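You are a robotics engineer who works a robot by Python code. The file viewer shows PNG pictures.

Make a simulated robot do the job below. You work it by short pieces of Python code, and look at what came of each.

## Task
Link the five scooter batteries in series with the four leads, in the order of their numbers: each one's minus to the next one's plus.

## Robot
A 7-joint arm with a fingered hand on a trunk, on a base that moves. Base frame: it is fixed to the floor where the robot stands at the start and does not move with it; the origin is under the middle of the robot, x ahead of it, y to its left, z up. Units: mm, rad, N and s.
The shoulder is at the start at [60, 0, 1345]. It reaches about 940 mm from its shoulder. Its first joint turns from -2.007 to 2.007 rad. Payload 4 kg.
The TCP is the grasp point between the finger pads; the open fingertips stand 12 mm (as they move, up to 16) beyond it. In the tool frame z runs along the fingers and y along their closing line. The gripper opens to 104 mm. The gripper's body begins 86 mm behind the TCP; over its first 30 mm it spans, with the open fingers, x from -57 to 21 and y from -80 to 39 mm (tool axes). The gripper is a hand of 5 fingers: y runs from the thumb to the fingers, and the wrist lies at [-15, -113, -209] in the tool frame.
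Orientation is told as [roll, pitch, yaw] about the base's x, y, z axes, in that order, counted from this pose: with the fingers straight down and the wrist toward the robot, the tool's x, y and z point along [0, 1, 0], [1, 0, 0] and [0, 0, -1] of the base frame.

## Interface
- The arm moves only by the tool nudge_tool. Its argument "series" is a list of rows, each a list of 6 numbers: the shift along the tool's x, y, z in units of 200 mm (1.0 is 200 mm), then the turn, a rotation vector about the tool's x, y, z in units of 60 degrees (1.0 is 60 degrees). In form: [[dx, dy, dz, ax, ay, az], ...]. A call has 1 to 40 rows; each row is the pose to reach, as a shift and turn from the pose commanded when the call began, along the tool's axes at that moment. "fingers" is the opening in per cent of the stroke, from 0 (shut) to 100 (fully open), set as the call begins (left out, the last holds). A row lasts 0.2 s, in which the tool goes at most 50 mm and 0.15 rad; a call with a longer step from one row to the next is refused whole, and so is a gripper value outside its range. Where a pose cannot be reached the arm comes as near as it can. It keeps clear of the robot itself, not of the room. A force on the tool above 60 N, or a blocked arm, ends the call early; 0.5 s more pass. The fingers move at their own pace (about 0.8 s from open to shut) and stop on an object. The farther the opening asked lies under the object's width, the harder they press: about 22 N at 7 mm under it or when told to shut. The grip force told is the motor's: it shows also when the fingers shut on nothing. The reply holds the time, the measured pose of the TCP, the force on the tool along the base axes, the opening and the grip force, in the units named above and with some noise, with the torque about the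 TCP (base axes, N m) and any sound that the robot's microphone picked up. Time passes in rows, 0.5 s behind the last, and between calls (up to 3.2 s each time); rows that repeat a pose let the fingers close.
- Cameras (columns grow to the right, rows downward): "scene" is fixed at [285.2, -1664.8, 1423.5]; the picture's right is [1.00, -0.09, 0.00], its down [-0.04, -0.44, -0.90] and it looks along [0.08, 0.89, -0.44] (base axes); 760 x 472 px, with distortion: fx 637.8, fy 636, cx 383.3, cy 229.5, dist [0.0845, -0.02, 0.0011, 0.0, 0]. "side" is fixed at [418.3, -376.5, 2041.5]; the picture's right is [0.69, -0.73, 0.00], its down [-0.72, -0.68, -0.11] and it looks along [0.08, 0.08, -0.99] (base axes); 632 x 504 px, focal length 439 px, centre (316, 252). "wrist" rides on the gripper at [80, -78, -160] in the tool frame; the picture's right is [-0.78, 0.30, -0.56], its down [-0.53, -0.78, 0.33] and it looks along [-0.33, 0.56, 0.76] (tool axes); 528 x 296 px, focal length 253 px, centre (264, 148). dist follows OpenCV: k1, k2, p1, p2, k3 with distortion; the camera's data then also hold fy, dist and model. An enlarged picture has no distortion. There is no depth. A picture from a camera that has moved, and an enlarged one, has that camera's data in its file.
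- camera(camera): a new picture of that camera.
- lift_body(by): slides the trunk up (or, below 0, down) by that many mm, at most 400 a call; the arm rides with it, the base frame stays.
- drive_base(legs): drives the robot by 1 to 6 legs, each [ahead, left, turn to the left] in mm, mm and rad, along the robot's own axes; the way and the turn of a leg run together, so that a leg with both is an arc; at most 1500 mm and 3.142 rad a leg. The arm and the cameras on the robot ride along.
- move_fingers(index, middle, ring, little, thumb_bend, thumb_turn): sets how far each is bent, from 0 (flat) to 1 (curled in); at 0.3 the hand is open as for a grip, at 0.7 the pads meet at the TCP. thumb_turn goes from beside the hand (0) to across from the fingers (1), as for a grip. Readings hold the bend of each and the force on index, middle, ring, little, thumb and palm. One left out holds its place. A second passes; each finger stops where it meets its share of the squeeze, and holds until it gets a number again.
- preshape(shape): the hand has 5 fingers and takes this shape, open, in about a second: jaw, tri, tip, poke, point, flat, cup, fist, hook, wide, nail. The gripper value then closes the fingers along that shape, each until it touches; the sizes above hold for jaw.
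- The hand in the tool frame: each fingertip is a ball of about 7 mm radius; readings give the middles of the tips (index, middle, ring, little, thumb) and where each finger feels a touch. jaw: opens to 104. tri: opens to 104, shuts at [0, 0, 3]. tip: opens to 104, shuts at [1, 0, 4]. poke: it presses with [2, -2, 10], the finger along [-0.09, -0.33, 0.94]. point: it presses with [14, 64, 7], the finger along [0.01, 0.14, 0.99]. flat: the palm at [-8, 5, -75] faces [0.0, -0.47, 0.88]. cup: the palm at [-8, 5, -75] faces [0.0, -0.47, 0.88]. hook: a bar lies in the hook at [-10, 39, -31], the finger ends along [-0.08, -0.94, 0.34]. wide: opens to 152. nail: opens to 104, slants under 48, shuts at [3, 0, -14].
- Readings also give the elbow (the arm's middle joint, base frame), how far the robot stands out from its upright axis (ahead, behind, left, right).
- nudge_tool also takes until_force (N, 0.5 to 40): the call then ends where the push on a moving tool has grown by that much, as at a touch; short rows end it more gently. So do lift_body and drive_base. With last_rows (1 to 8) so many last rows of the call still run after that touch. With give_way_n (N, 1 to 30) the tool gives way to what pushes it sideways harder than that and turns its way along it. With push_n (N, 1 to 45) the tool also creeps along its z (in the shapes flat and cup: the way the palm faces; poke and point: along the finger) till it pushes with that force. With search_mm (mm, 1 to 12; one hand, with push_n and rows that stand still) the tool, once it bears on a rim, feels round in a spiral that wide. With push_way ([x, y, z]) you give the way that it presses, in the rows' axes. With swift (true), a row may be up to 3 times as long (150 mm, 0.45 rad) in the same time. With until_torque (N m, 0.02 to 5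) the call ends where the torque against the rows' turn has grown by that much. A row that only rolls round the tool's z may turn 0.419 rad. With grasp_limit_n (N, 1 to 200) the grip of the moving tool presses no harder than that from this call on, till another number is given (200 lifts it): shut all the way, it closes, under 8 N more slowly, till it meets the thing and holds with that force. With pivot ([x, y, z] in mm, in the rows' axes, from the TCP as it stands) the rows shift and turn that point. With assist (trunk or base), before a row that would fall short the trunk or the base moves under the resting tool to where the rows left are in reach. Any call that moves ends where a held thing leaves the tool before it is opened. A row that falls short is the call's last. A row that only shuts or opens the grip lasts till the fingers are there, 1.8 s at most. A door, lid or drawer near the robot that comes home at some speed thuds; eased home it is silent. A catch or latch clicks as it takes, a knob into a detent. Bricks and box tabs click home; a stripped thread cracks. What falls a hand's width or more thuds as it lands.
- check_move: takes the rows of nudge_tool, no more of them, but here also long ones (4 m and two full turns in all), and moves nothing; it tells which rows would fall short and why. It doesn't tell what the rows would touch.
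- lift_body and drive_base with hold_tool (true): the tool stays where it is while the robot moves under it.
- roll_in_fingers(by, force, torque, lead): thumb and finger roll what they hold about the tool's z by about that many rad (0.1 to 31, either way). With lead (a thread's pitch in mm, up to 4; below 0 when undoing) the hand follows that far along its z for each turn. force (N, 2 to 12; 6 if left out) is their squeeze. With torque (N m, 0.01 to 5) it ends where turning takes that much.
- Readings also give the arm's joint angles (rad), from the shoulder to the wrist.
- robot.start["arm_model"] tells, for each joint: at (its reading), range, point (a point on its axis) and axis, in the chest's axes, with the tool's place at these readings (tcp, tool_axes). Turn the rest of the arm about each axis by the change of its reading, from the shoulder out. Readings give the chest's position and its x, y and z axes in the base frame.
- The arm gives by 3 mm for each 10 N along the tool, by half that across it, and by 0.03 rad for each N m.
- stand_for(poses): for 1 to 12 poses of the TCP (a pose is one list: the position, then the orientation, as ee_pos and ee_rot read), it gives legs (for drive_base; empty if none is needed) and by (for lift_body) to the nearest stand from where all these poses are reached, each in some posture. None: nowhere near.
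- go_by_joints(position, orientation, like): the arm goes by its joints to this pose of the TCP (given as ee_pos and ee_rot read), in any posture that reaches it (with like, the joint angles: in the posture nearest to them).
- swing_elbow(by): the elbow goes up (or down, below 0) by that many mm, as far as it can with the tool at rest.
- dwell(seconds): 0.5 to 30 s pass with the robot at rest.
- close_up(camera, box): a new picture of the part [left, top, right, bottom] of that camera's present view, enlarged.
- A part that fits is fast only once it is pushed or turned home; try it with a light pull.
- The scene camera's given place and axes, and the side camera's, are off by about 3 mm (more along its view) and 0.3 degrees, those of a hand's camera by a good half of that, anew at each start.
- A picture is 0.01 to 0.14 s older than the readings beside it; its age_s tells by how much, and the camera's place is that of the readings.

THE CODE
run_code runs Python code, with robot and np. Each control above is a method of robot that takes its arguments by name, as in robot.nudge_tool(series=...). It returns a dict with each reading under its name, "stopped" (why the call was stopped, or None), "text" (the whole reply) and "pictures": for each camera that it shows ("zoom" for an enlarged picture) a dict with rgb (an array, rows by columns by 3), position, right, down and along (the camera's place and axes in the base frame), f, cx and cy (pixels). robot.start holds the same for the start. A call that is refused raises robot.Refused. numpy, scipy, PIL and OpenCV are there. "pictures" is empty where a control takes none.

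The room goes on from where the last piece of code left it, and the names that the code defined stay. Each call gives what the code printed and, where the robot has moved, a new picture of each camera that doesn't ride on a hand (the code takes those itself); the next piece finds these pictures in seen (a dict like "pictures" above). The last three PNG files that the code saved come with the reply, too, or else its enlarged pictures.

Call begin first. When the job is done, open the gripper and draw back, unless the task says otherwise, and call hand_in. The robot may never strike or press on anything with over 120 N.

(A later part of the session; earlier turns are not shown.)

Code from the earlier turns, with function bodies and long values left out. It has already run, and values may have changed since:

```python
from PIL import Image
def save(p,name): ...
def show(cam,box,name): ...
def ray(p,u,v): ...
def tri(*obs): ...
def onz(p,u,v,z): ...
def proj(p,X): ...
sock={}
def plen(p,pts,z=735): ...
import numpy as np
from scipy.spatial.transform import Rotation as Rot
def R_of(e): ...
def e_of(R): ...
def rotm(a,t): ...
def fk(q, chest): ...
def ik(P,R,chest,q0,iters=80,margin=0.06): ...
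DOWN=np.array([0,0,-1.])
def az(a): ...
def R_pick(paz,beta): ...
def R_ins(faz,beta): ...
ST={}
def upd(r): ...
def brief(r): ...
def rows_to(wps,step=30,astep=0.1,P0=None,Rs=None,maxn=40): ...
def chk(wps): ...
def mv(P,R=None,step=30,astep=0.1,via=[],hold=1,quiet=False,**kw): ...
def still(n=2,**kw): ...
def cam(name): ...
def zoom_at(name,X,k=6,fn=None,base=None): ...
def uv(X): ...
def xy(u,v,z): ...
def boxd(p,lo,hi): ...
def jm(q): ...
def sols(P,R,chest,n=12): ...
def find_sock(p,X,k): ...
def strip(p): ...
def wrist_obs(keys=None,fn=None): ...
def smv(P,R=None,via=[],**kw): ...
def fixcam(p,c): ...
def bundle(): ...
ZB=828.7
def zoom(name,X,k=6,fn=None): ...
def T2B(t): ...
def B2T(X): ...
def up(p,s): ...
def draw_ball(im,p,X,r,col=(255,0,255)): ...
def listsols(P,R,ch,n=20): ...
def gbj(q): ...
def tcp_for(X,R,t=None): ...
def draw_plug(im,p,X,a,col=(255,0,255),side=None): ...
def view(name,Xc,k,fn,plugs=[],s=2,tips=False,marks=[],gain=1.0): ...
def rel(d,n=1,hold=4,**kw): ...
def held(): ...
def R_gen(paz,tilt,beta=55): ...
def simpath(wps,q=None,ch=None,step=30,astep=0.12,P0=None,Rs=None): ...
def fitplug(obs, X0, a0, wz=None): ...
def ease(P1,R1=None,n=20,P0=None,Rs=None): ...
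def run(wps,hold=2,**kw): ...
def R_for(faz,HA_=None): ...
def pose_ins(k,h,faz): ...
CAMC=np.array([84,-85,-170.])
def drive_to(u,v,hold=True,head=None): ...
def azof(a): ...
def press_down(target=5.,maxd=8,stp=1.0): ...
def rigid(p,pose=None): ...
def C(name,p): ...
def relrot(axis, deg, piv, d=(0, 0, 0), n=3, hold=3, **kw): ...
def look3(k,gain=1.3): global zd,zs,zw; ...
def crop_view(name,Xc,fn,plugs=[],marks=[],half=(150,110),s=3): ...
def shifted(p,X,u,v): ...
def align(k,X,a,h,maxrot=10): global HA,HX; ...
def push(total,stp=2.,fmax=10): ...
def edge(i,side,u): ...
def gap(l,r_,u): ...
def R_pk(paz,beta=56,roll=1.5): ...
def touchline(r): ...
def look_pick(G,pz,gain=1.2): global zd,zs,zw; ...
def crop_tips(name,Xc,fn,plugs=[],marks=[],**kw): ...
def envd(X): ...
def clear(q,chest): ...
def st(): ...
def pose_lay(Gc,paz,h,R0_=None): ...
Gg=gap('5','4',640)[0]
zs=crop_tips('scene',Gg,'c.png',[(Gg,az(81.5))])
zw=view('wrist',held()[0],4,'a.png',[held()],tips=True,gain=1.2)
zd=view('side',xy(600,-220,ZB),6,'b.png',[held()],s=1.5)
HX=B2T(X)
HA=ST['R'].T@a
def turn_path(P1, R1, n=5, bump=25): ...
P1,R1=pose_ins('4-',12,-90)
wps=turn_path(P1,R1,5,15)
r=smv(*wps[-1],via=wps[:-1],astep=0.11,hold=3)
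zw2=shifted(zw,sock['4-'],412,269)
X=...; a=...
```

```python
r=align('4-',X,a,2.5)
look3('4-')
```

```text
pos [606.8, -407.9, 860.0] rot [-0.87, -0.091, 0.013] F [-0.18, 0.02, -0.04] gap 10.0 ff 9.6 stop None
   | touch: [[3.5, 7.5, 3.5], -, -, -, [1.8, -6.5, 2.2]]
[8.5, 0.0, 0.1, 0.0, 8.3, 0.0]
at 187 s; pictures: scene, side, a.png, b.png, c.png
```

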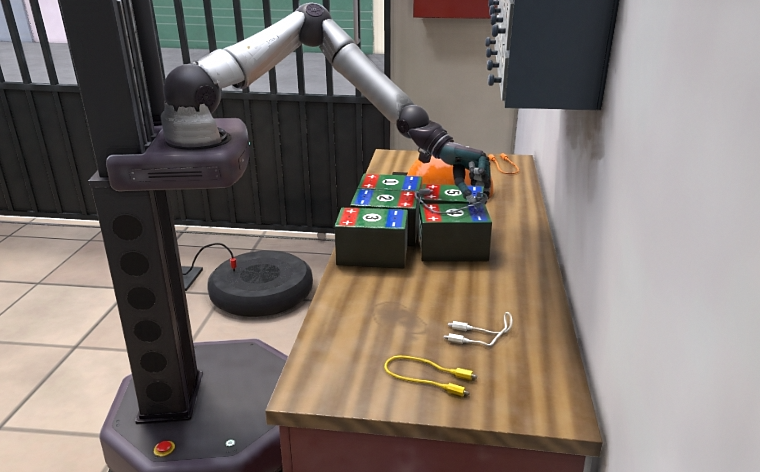

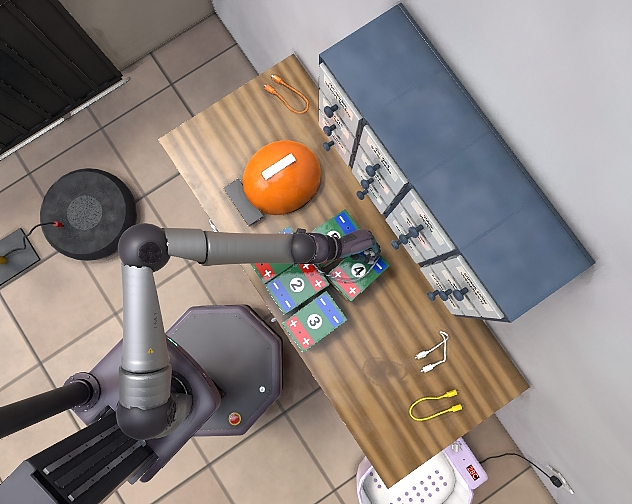

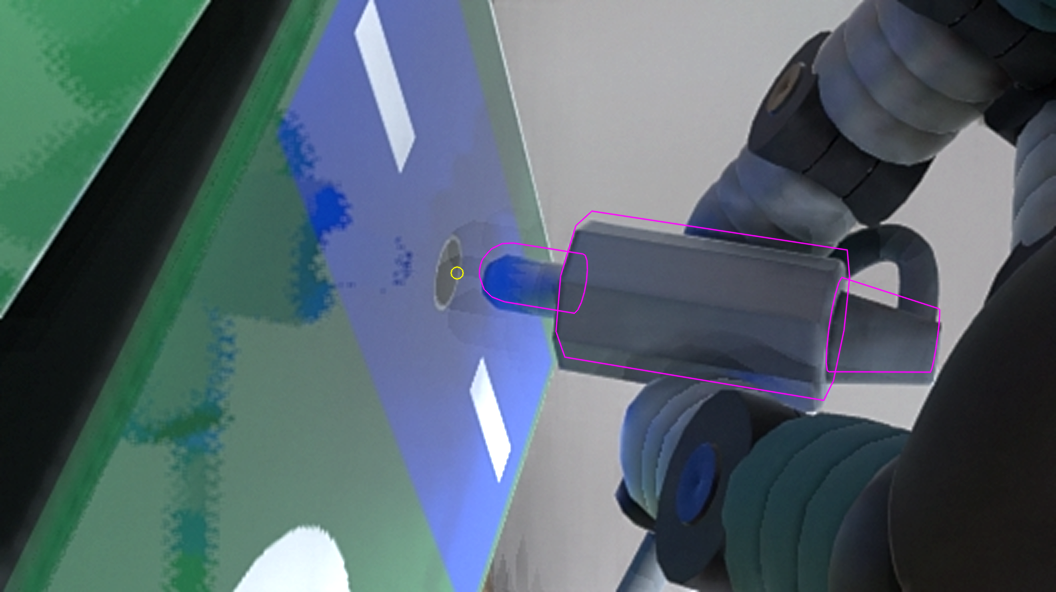

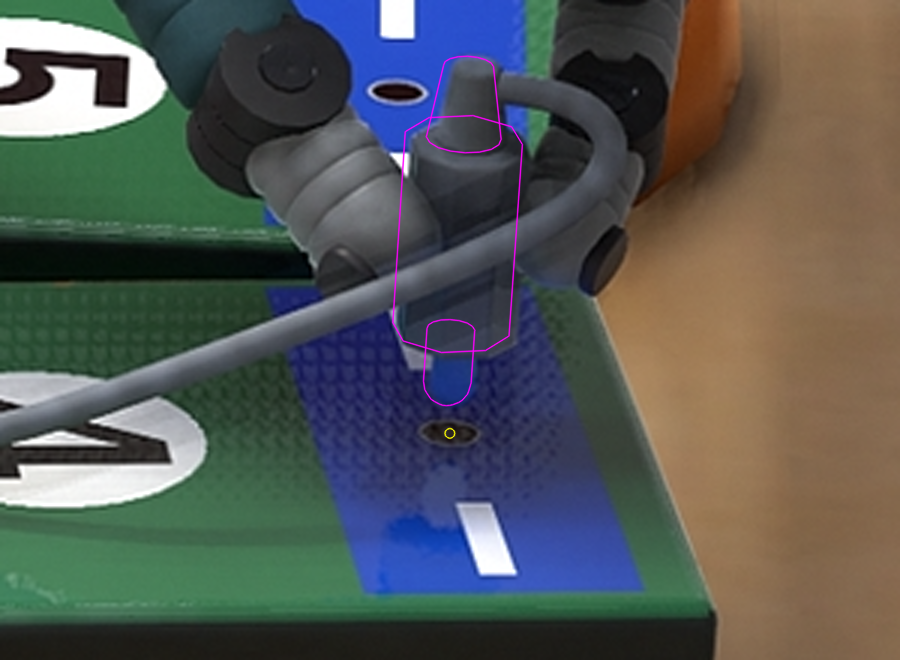

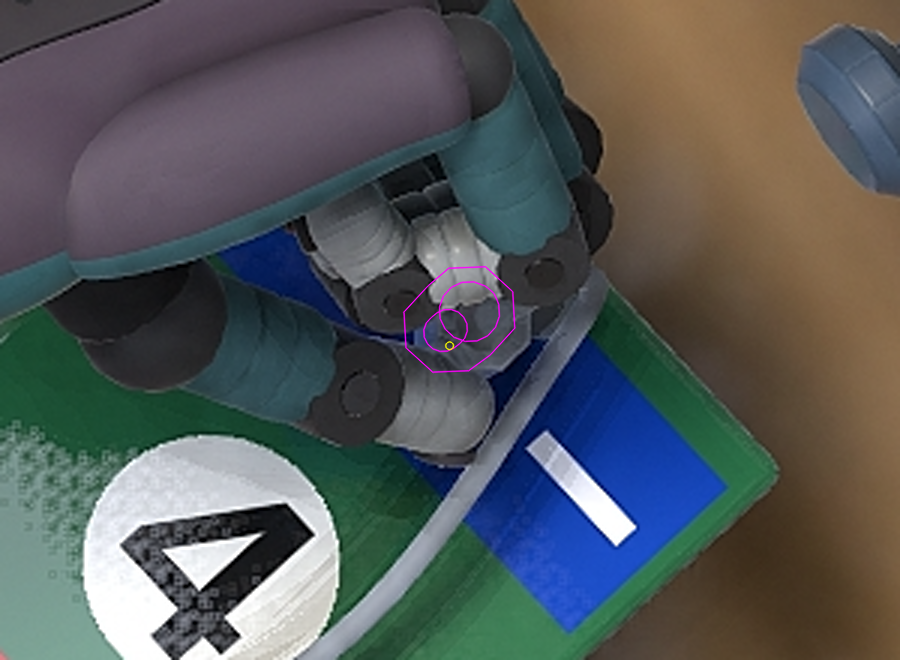

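```python
zw2=shifted(zw,sock['4-'],448,273)
X,a=fitplug([(zw2,510,283,20),(zw2,938,354,-22),(zw2,832,338,-12.7),(zs,452,383,20),(zs,476,68,-22),(zs,467,146,-12.7),(zd,483,326,-12.7)],*held())
print(X,a,'tip-sock',X+a*23-sock['4-'],B2T(X),ST['R'].T@a)
```

```text
res [ 0.   0.1 -0.6  0.2  0.4  0.1 -0.1  0.1 -0.2  0.4  0.3 -0.6  0.1 -0.4]
[ 607.03 -405.09  855.31] [ 0.    0.02 -1.  ] tip-sock [-0.15  0.21  3.58] [ 5.4  -0.16  0.88] [ 0.78 -0.09  0.62]
at 187 s; pictures: none, as the robot has not moved
```

```python
HX=B2T(X);HA=ST['R'].T@a
r=rel([0.1,-0.2,-3],n=2,hold=1);print(r['ee_pos'])
r=push(9,1.5,3)
look3('4-')
```

```text
[606.5, -406.7, 856.3]
1.5 [606.1, -409.4, 854.8] [0.14, -0.14, 0.05] 8.7 8.4 9.9 [] None
3.0 [606.5, -409.4, 854.1] [1.28, -0.43, 2.26] 9.0 8.3 9.9 [] None
4.5 [606.5, -408.8, 853.8] [0.24, -0.22, 1.88] 11.8 11.5 9.8 [] None
6.0 [607.7, -409.3, 852.2] [0.86, -0.57, 2.66] 0.1 0.0 6.0 [] None
Traceback (most recent call last):
  File "code59", line 4, in <module>
    r=push(9,1.5,3)
  File "code43", line 6, in push
    print(d,r['ee_pos'],r['mean force'],r['finger forces'][0],r['finger forces'][4],r['finger_gap'],[l for l in r['text'].split('\n') if 'heard' in l],r['stopped'])
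                        ~^^^^^^^^^^^^^^
KeyError: 'mean force'
at 193 s; pictures: scene, side
```

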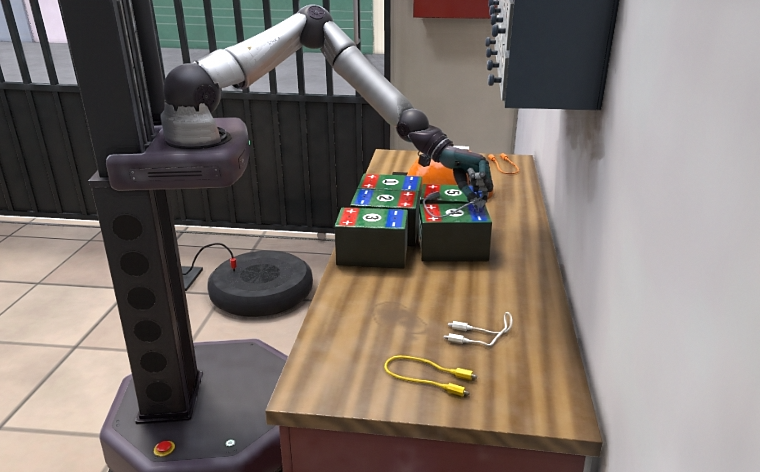

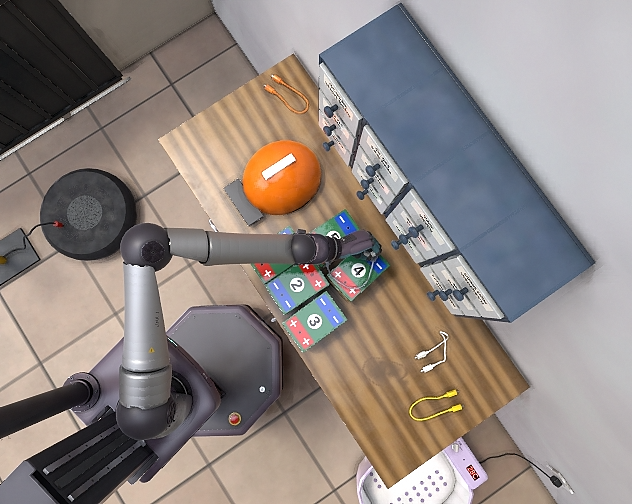

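```python
print(ST['r']['text'])
look3('4-')
```

```text
clock: 192.6
ee_pos: [607.6, -409.0, 852.1]
ee_rot: [-0.869, -0.089, 0.011]
contact_force: [0.2, -0.2, 0.3]
torque: [0.02, 0.01, -0.01]
finger_gap: 0.3
finger_force: 9.9
shape: tip
bend: [0.69, 0.94, 0.96, 0.97, 0.7, 1.0]
finger forces: [0.1, 0.0, 0.0, 0.1, 0.0, 0.1]
fingertips: [[2.2, 7.7, 4.5], [-8.5, -4.3, -48.9], [-25.2, -6.6, -57.2], [-36.3, -8.0, -62.7], [0.1, -2.3, 2.1]]
joint angles: [-0.681, 1.286, -0.984, 1.604, -1.871, 0.094, 2.098]
elbow: [260.3, -59.6, 1175.9]
joints allow a turn about the tool's z of: [0.0, -2.618]
trunk travel left (down, up): [-658.0, 332.0]
robot x, y, heading: [-61.8, -271.4, -0.0]
stands out: [706.0, 276.0, 297.0, 276.0]
chest position: [-59.4, -271.8, 1078.4]
chest axes: [[1.0, 0.0, -0.0019], [0.0, 1.0, -0.0012], [0.0019, 0.0012, 1.0]]
stopped in row 2: the held thing left the tool; the commanded pose is now the measured one
at 193 s; pictures: a.png, b.png, c.png
```

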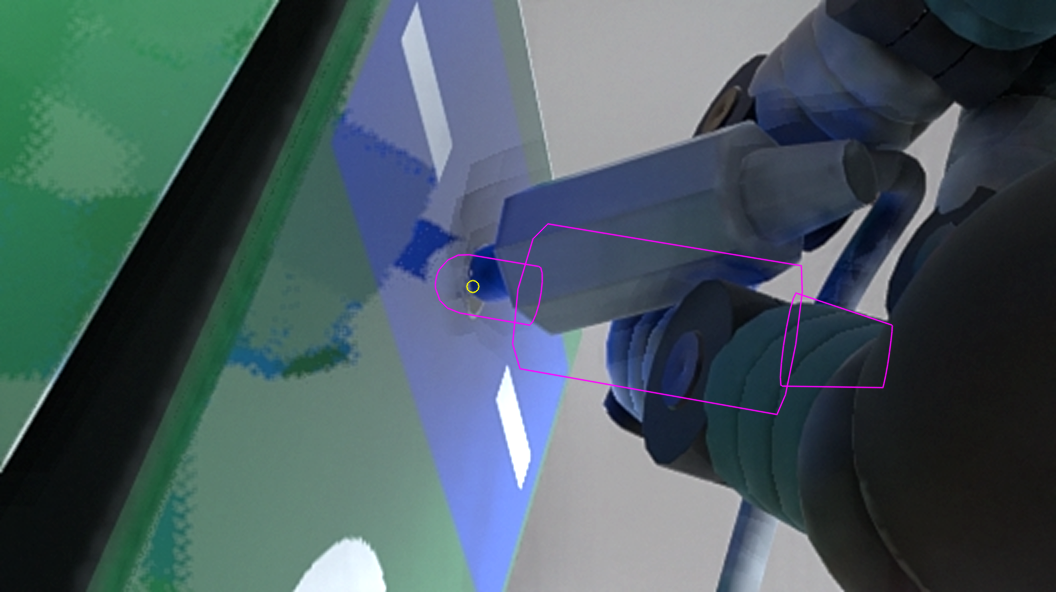

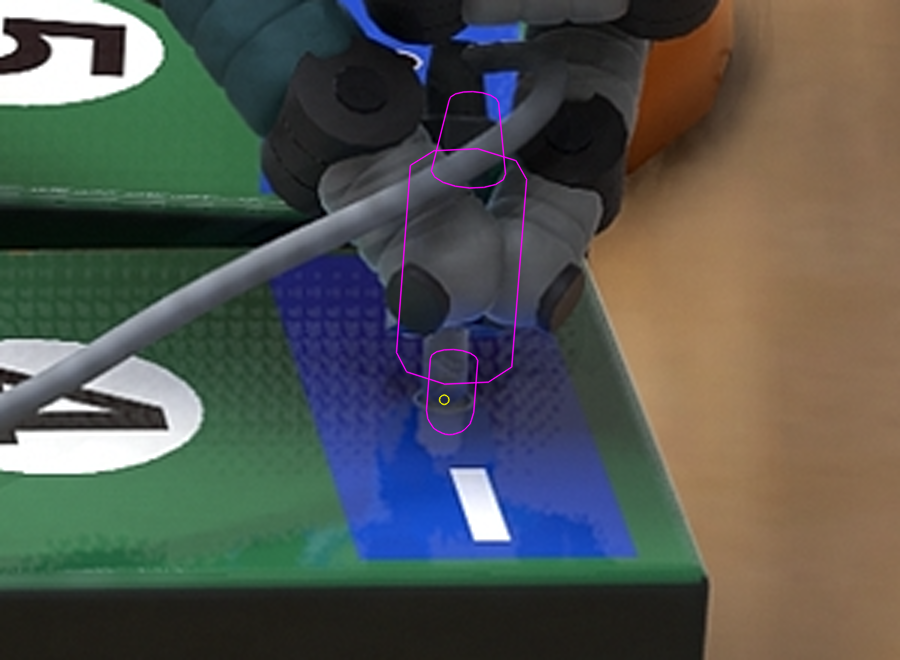

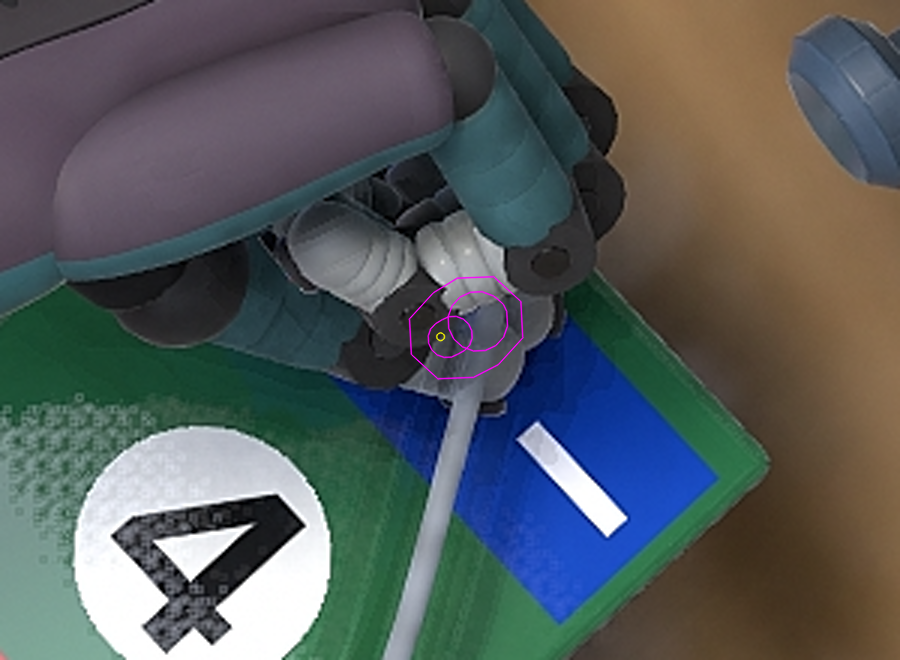

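```python
def look2(Xc,k=4,gain=1.5):
    global zw,zs,zd
    zw=view('wrist',Xc,k,'a.png',gain=gain)
    zs=crop_view('scene',Xc,'b.png')
    zd=crop_view('side',Xc,'c.png')
r=rel([0,-3,14],n=5,hold=2);brief(r)
look2(sock['4-']+[0,0,22])
```

```text
pos [606.9, -411.2, 863.8] rot [-0.869, -0.089, 0.011] F [0.03, 0.33, -0.17] gap 0.3 ff 19.1 stop None
at 196 s; pictures: scene, side, a.png, b.png, c.png
```

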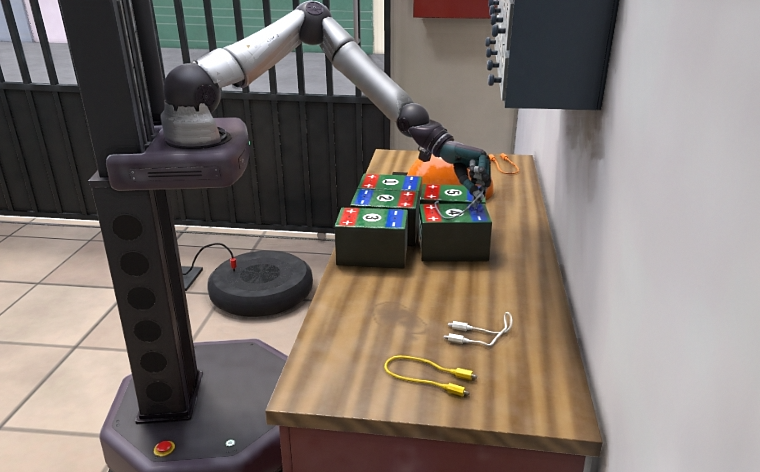

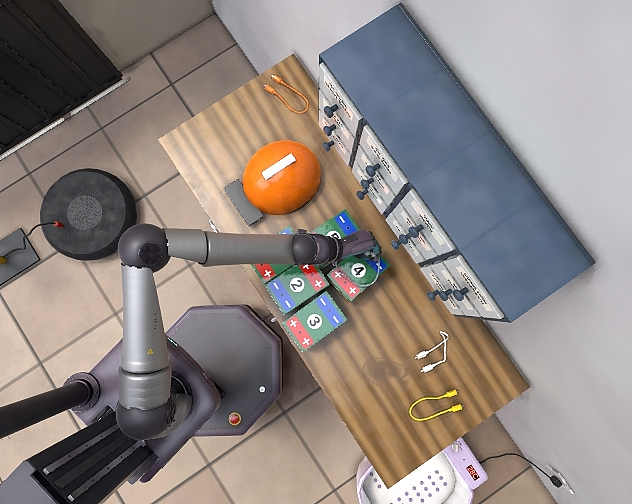

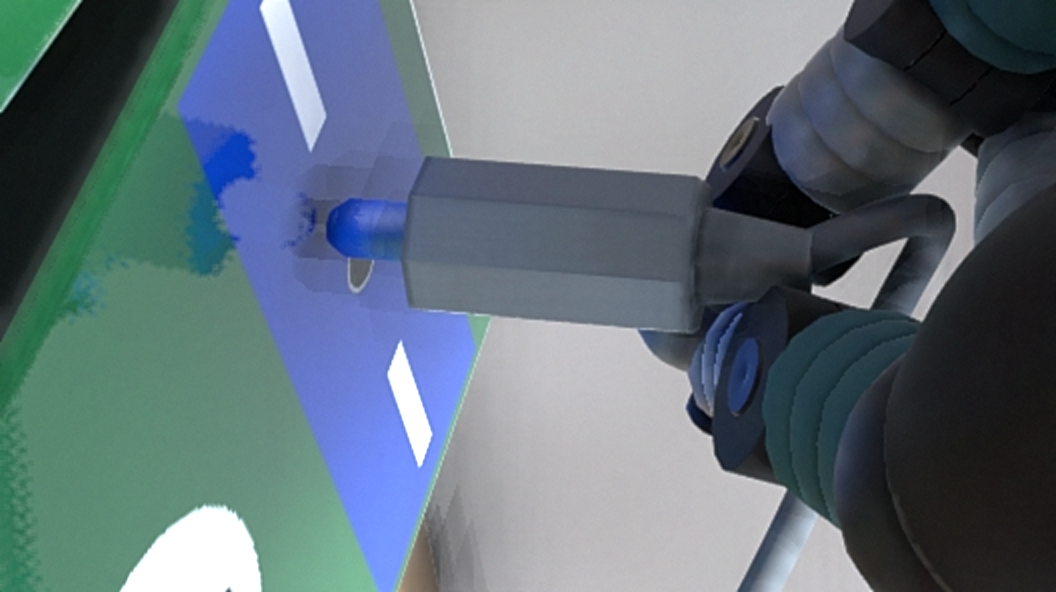

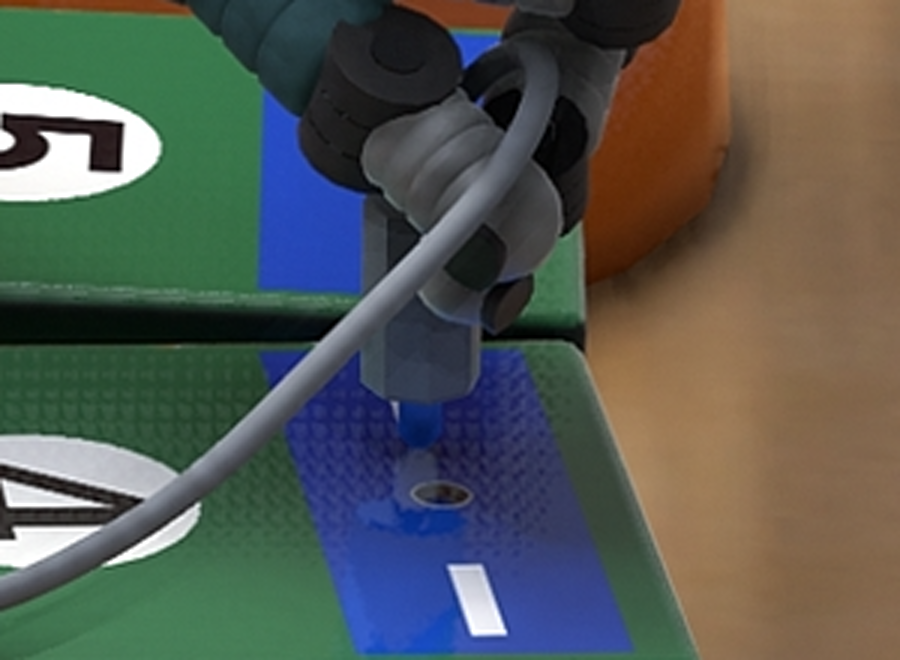

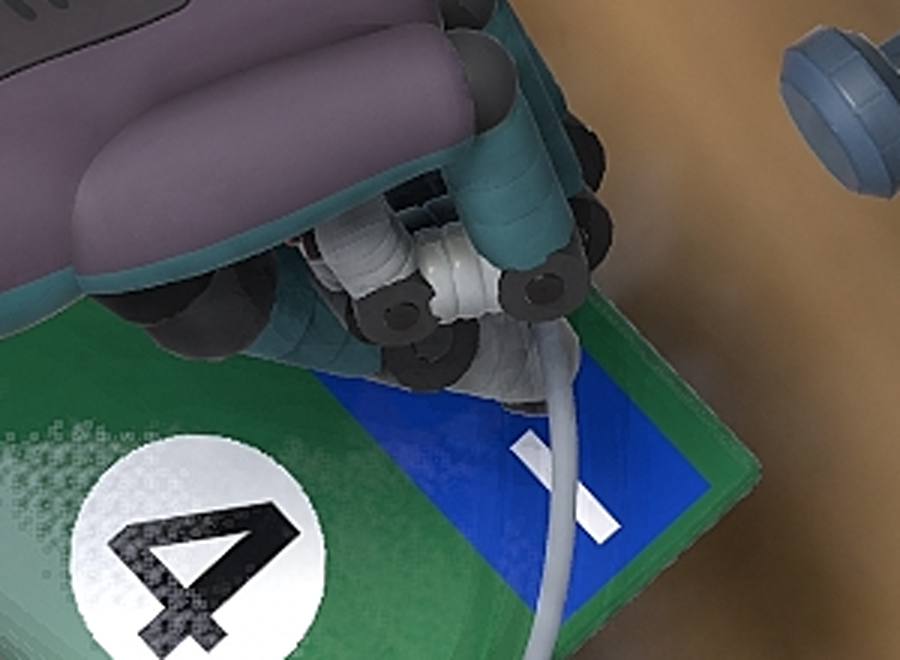

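```python
zw2=shifted(zw,sock['4-'],360,256)
X,a=fitplug([(zw2,357,228,20),(zw2,812,258,-22),(zw2,700,254,-12.7),(zs,420,424,20),(zs,420,378,12.7)],sock['4-']+[0,10,24],DOWN)
print(X,a,'tip-sock',X+a*23-sock['4-'])
d=sock['4-']-(X+a*23)
r=rel([0,0,2],n=1,hold=0)
r=rel([d[0],d[1],0],n=5,hold=2);brief(r)
look2(sock['4-']+[0,0,22])
```

```text
res [ 1.1 -0.9 -0.3  0.2  0.6 -0.3 -0.8  1.2 -0.4  0. ]
[ 606.19 -392.55  852.35] [-0.02 -0.08 -1.  ] tip-sock [-1.43 10.27  0.69]
pos [608.4, -422.4, 867.1] rot [-0.871, -0.089, 0.013] F [-0.1, 0.21, -0.06] gap 0.3 ff 9.7 stop None
at 204 s; pictures: scene, side, a.png, b.png, c.png
```

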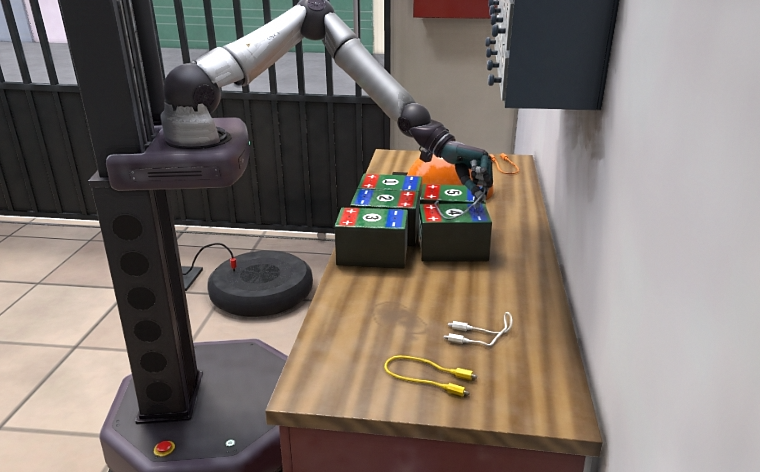

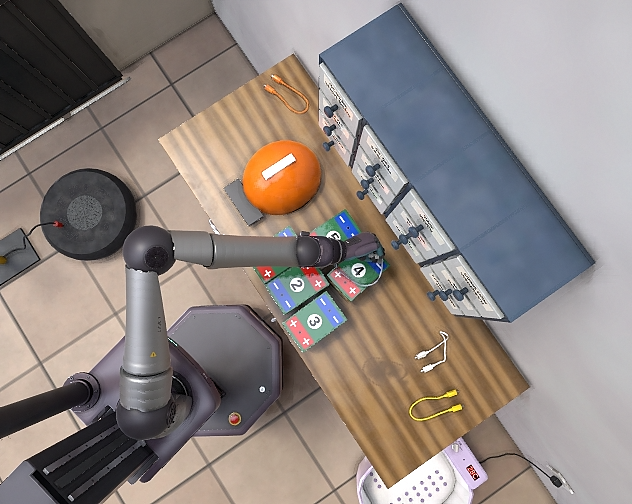

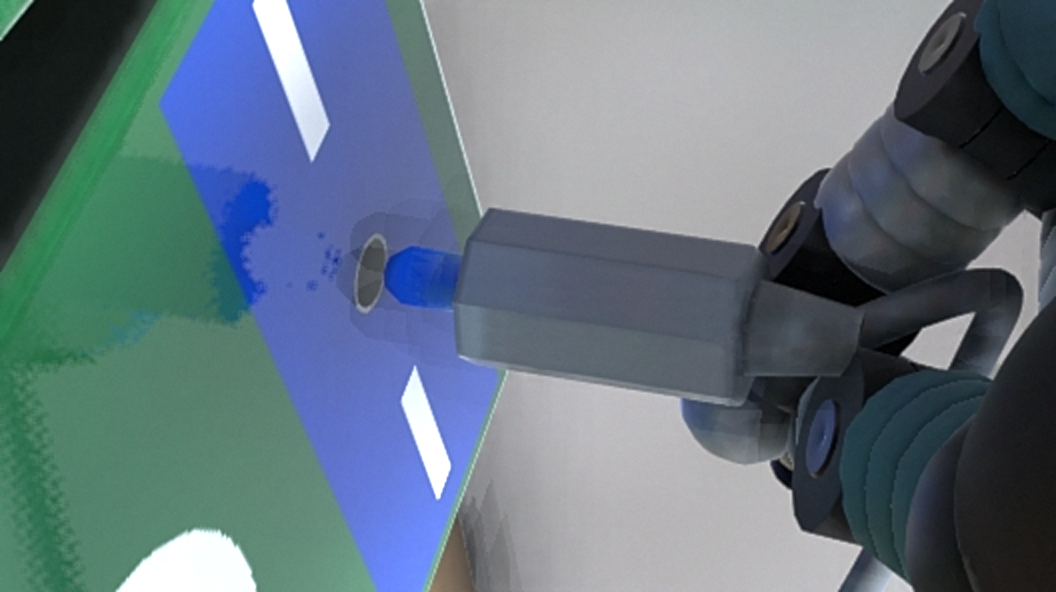

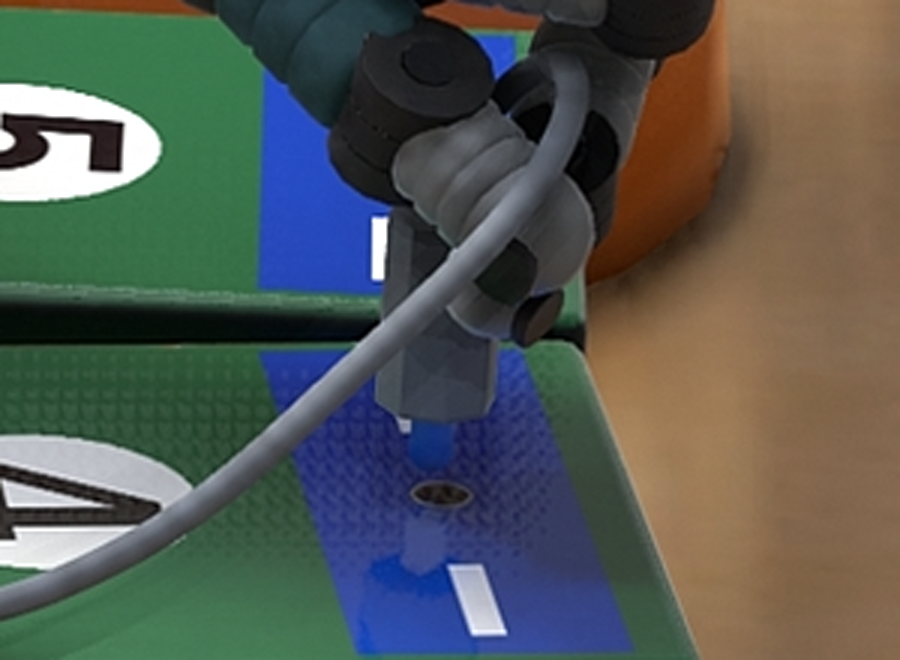

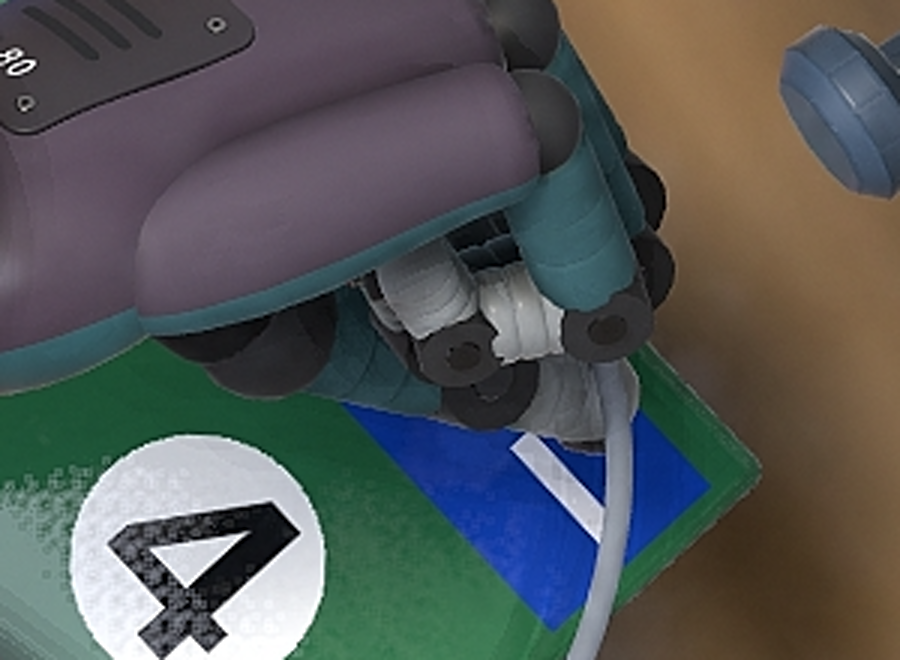

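```python
zw2=shifted(zw,sock['4-'],371,273)
X,a=fitplug([(zw2,414,276,20),(zw2,862,342,-22),(zw2,750,325,-12.7),(zs,431,449,20),(zs,435,398,12.7)],sock['4-']+[0,0,24],DOWN)
print(X,a,'tip-sock',X+a*23-sock['4-'])
d=sock['4-']-(X+a*23)
r=rel([d[0],d[1],-1],n=2,hold=1)
r=rel([0,0,-8],n=6,hold=2);brief(r)
look2(sock['4-']+[0,0,22])
```

```text
res [-0.2  0.  -0.4 -0.1  0.5  0.1  0.1  0.2 -0.  -0.2]
[ 606.15 -401.78  853.74] [ 0.01 -0.03 -1.  ] tip-sock [-0.94  2.34  2.01]
pos [608.5, -424.5, 858.6] rot [-0.871, -0.09, 0.014] F [-0.07, -0.09, -0.2] gap 0.3 ff 10.0 stop None
at 207 s; pictures: scene, side, a.png, b.png, c.png
```

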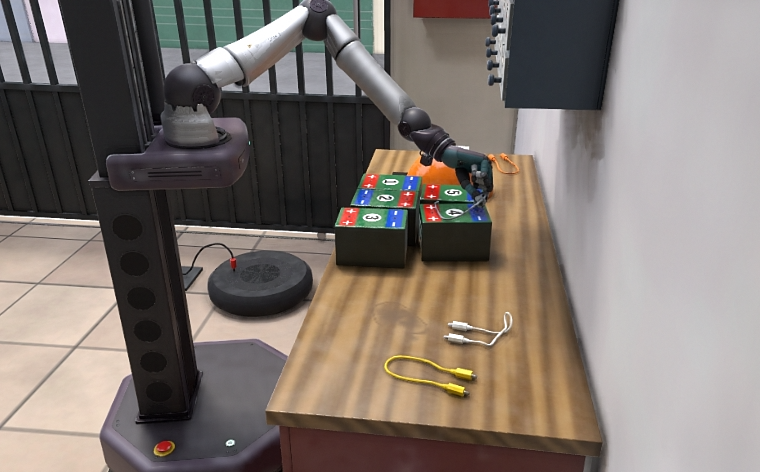

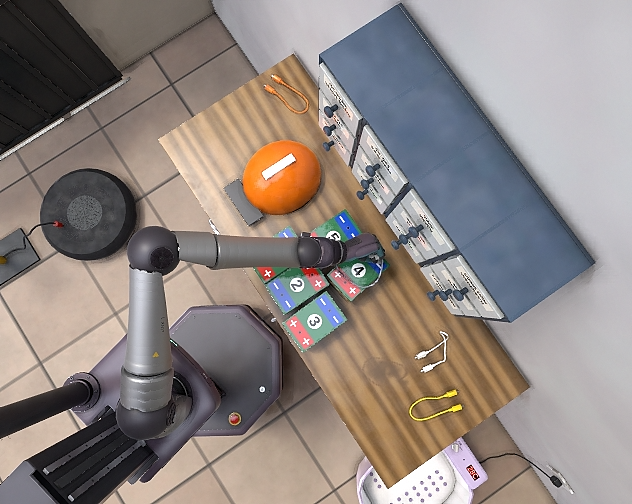

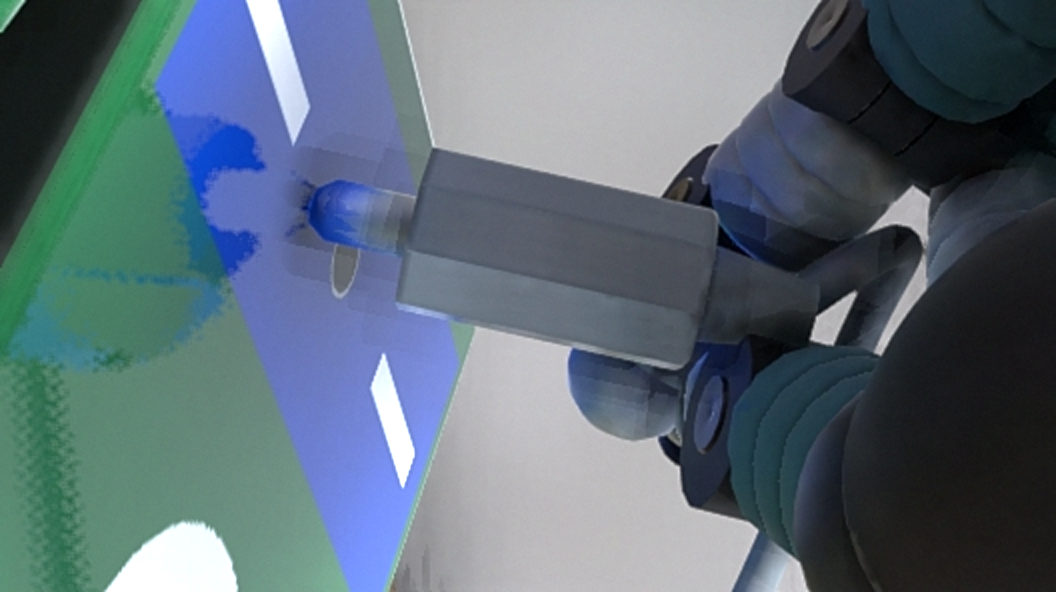

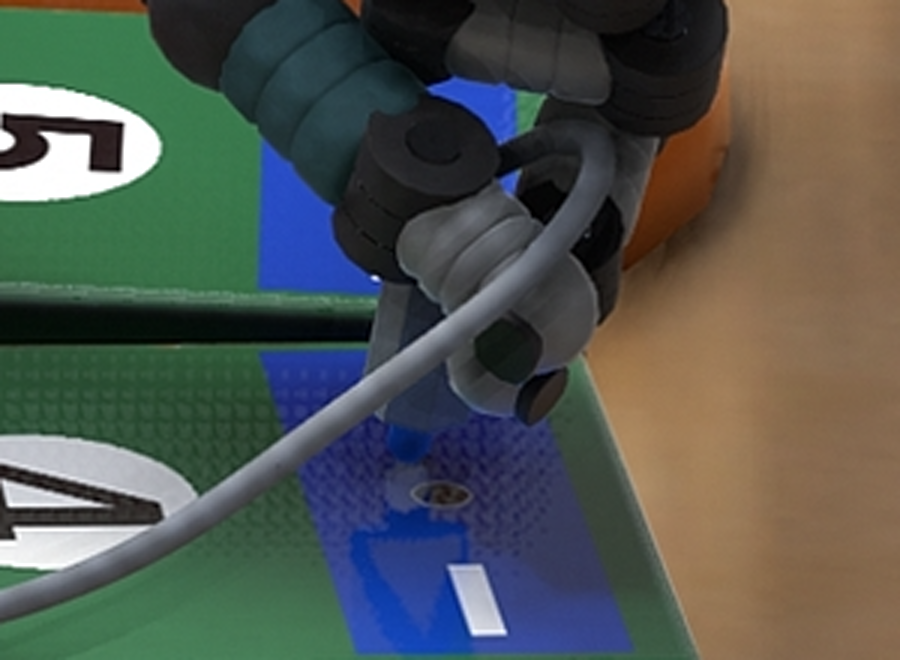

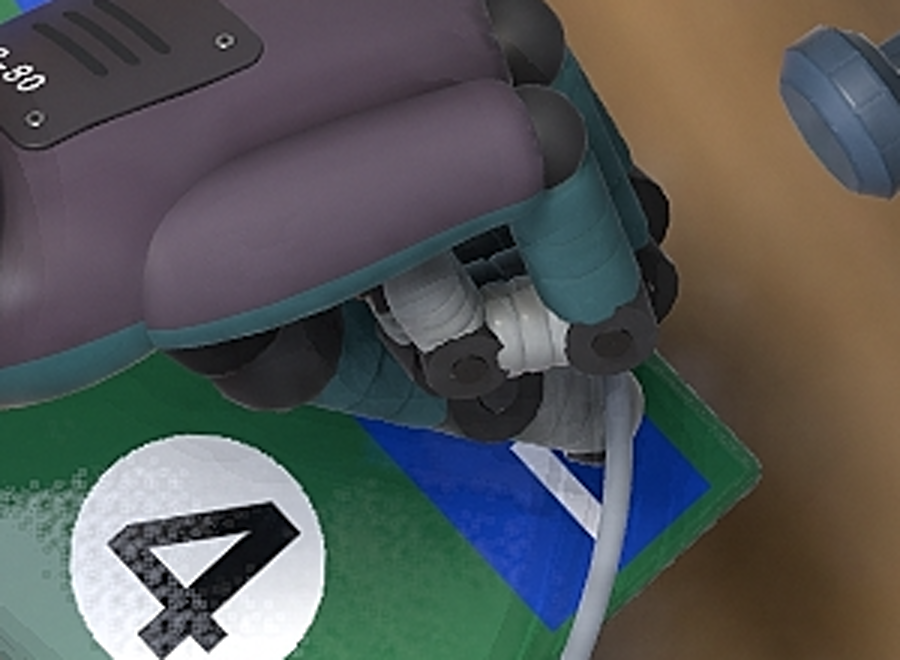

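```python
def crop(z,Xc,half,s):
    c=proj(z,Xc);H,W=z['rgb'].shape[:2]
    l=int(np.clip(c[0]-half[0],0,W-2*half[0]));t=int(np.clip(c[1]-half[1],0,H-2*half[1]))
    z=dict(z);z['rgb']=np.asarray(z['rgb'])[t:t+2*half[1],l:l+2*half[0]];z['cx']-=l;z['cy']-=t
    return up(z,s)
def panel(Xc,plugs=[],marks=[],tips=False,k=5,gain=1.5,fn='a.png'):
    # one sheet: wrist (top, 792x444), scene and side (below, 396x396 each); the camera data refer to the sheet's pixels
    global zw,zs,zd
    zw=up(zoom('wrist',Xc,k),1.5);zs=crop(zoom('scene',Xc,6),Xc,(66,66),3);zd=crop(zoom('side',Xc,6),Xc,(66,66),3)
    sheet=np.zeros((444+396,792,3),np.uint8)
    for z,(ox,oy),g in [(zw,(0,0),gain),(zs,(0,444),1.3),(zd,(396,444),1.1)]:
        im=np.ascontiguousarray(np.clip(z['rgb']*g,0,255).astype(np.uint8))
        for X,a in plugs: draw_plug(im,z,np.array(X,float),a,side=ST['R'][:,1] if abs(a[2])>0.7 else None)
        for X in marks: draw_ball(im,z,np.array(X,float),0.5,(255,255,0))
        if tips:
            for i in (0,4): draw_ball(im,z,T2B(ST['r']['fingertips'][i]),7,(0,255,255))
        sheet[oy:oy+im.shape[0],ox:ox+im.shape[1]]=im;z['cx']+=ox;z['cy']+=oy
    Image.fromarray(sheet).save(fn)
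r=rel([0,0,9],n=4,hold=3);brief(r)
panel(sock['4-']+[0,0,15],marks=[sock['4-']])
```

```text
pos [609.7, -424.3, 866.1] rot [-0.871, -0.09, 0.014] F [0.15, 0.04, 0.39] gap 0.3 ff 13.7 stop None
at 208 s; pictures: scene, side, a.png
```

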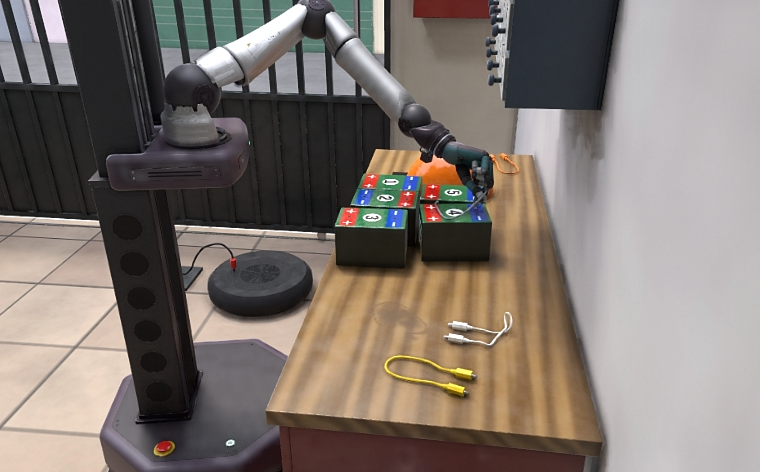

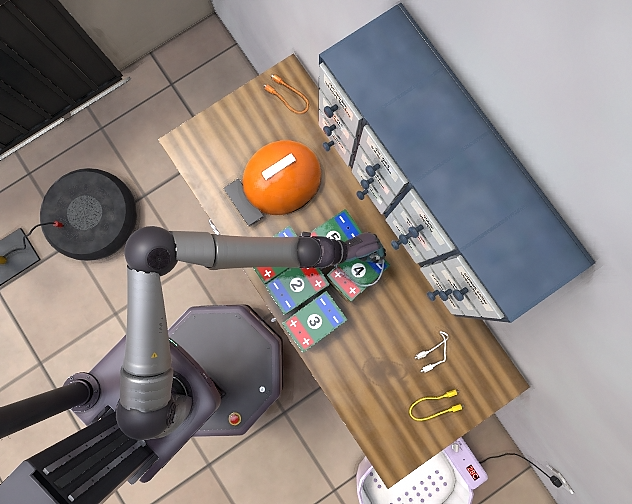

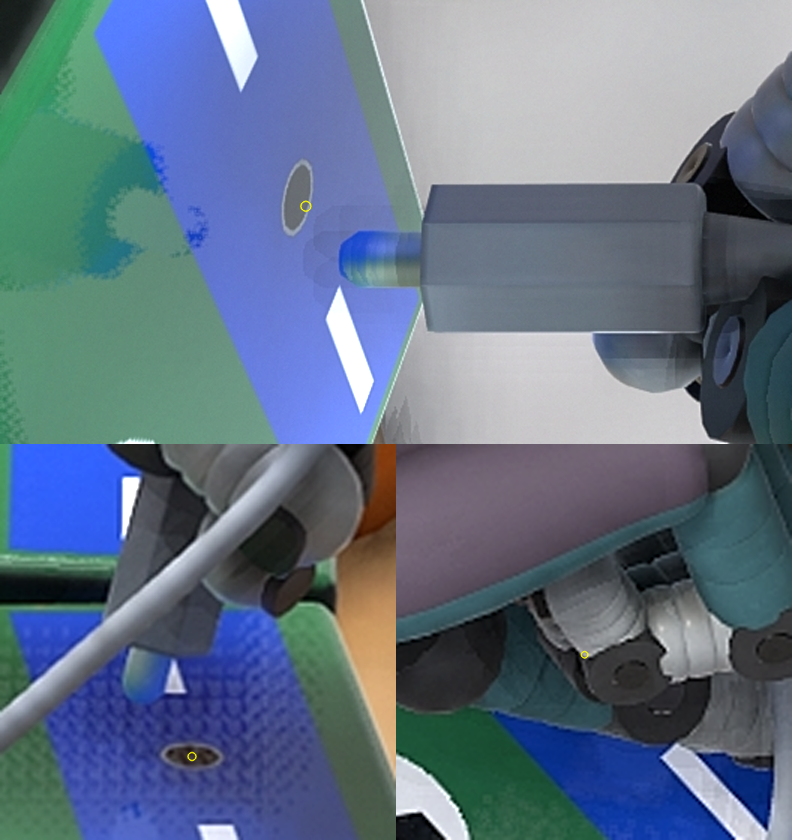

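```python
zw2=shifted(zw,sock['4-'],297,197)
X,a=fitplug([(zw2,368,259,20),(zw2,702,257,-12.7),(zs,145,682,20),(zs,156,632,12.7)],sock['4-']+[0,0,24],DOWN)
print(X,a,'tip-sock',X+a*20-sock['4-'])
d=sock['4-']+[0,0,3.5]-(X+a*20)
r=rel([d[0],d[1],0],n=4,hold=0);r=rel([0,0,d[2]],n=3,hold=3);brief(r)
panel(sock['4-']+[0,0,15],marks=[sock['4-']])
```

```text
res [-0.2  0.1  0.1  0.   0.   0.3  0.1 -0.3]
[ 604.   -402.44  857.99] [-0.15 -0.06 -0.99] tip-sock [-6.16  1.17  9.5 ]
pos [614.5, -425.4, 860.5] rot [-0.871, -0.09, 0.014] F [0.23, 0.17, -0.05] gap 0.3 ff 13.0 stop None
at 211 s; pictures: scene, side, a.png
```

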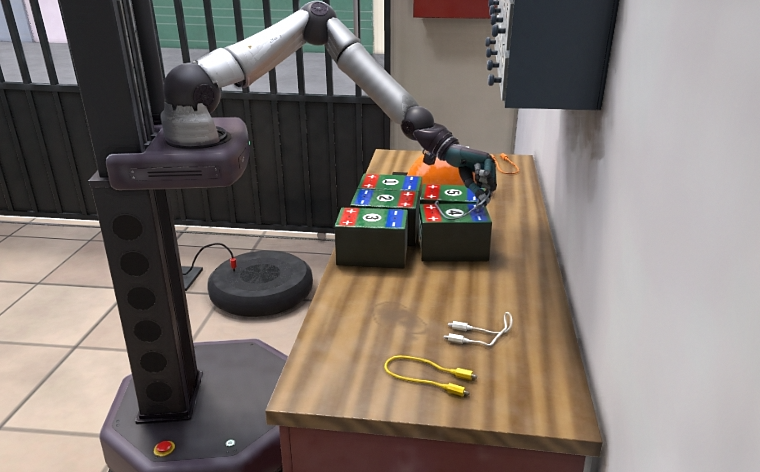

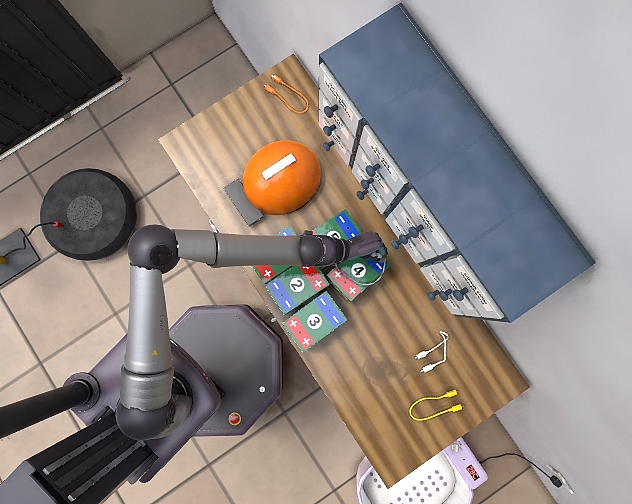

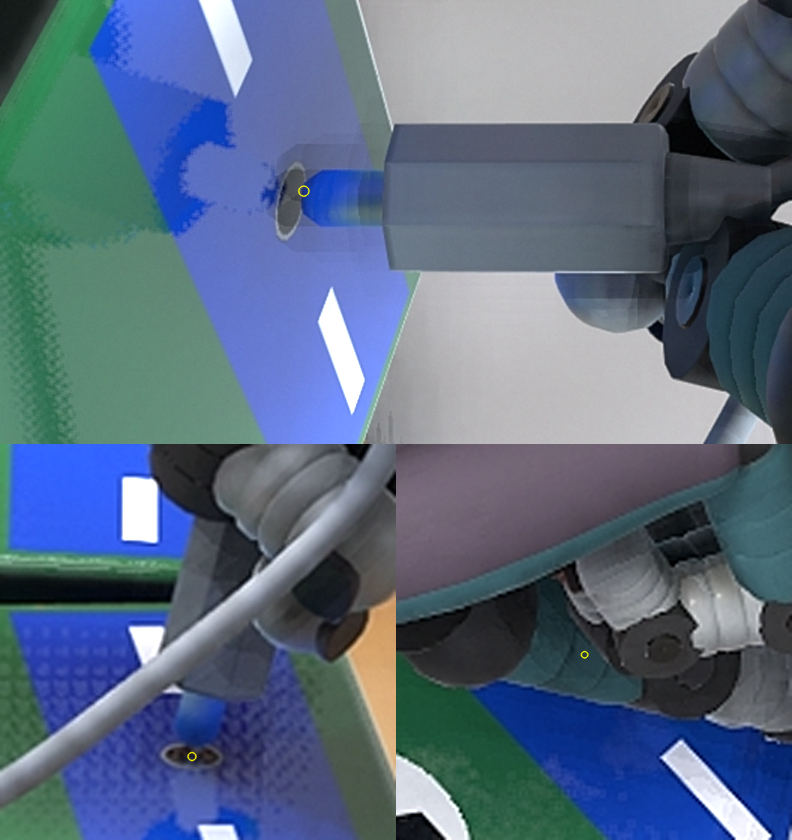

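```python
def film_frame(Xc):
    z=zoom('wrist',Xc,6);return np.clip(np.asarray(z['rgb'])*1.6,0,255).astype(np.uint8)[40:256,60:440]
def film_scene(Xc):
    z=crop(zoom('scene',Xc,6),Xc,(40,54),2);return np.clip(np.asarray(z['rgb'])*1.4,0,255).astype(np.uint8)
def film_save(fr,fn='a.png'):
    while len(fr)%2: fr.append(np.zeros_like(fr[0]))
    Image.fromarray(np.vstack([np.hstack(fr[i:i+2]) for i in range(0,len(fr),2)])).save(fn)
def shot(Xc): return np.hstack([film_frame(Xc),film_scene(Xc)])
Xc=sock['4-']+[0,0,10];fr=[]
r=rel([-0.6,0,-1.5],n=2,hold=1);fr.append(shot(Xc))
for i in range(3):
    r=rel([0,0,-1.5],n=2,hold=2);print(r['mean force']);fr.append(shot(Xc))
film_save(fr)
```

```text
[0.22, 0.13, 0.13]
[0.08, -0.11, 0.04]
[-0.26, 0.0, 0.56]
at 215 s; pictures: scene, side, a.png
```

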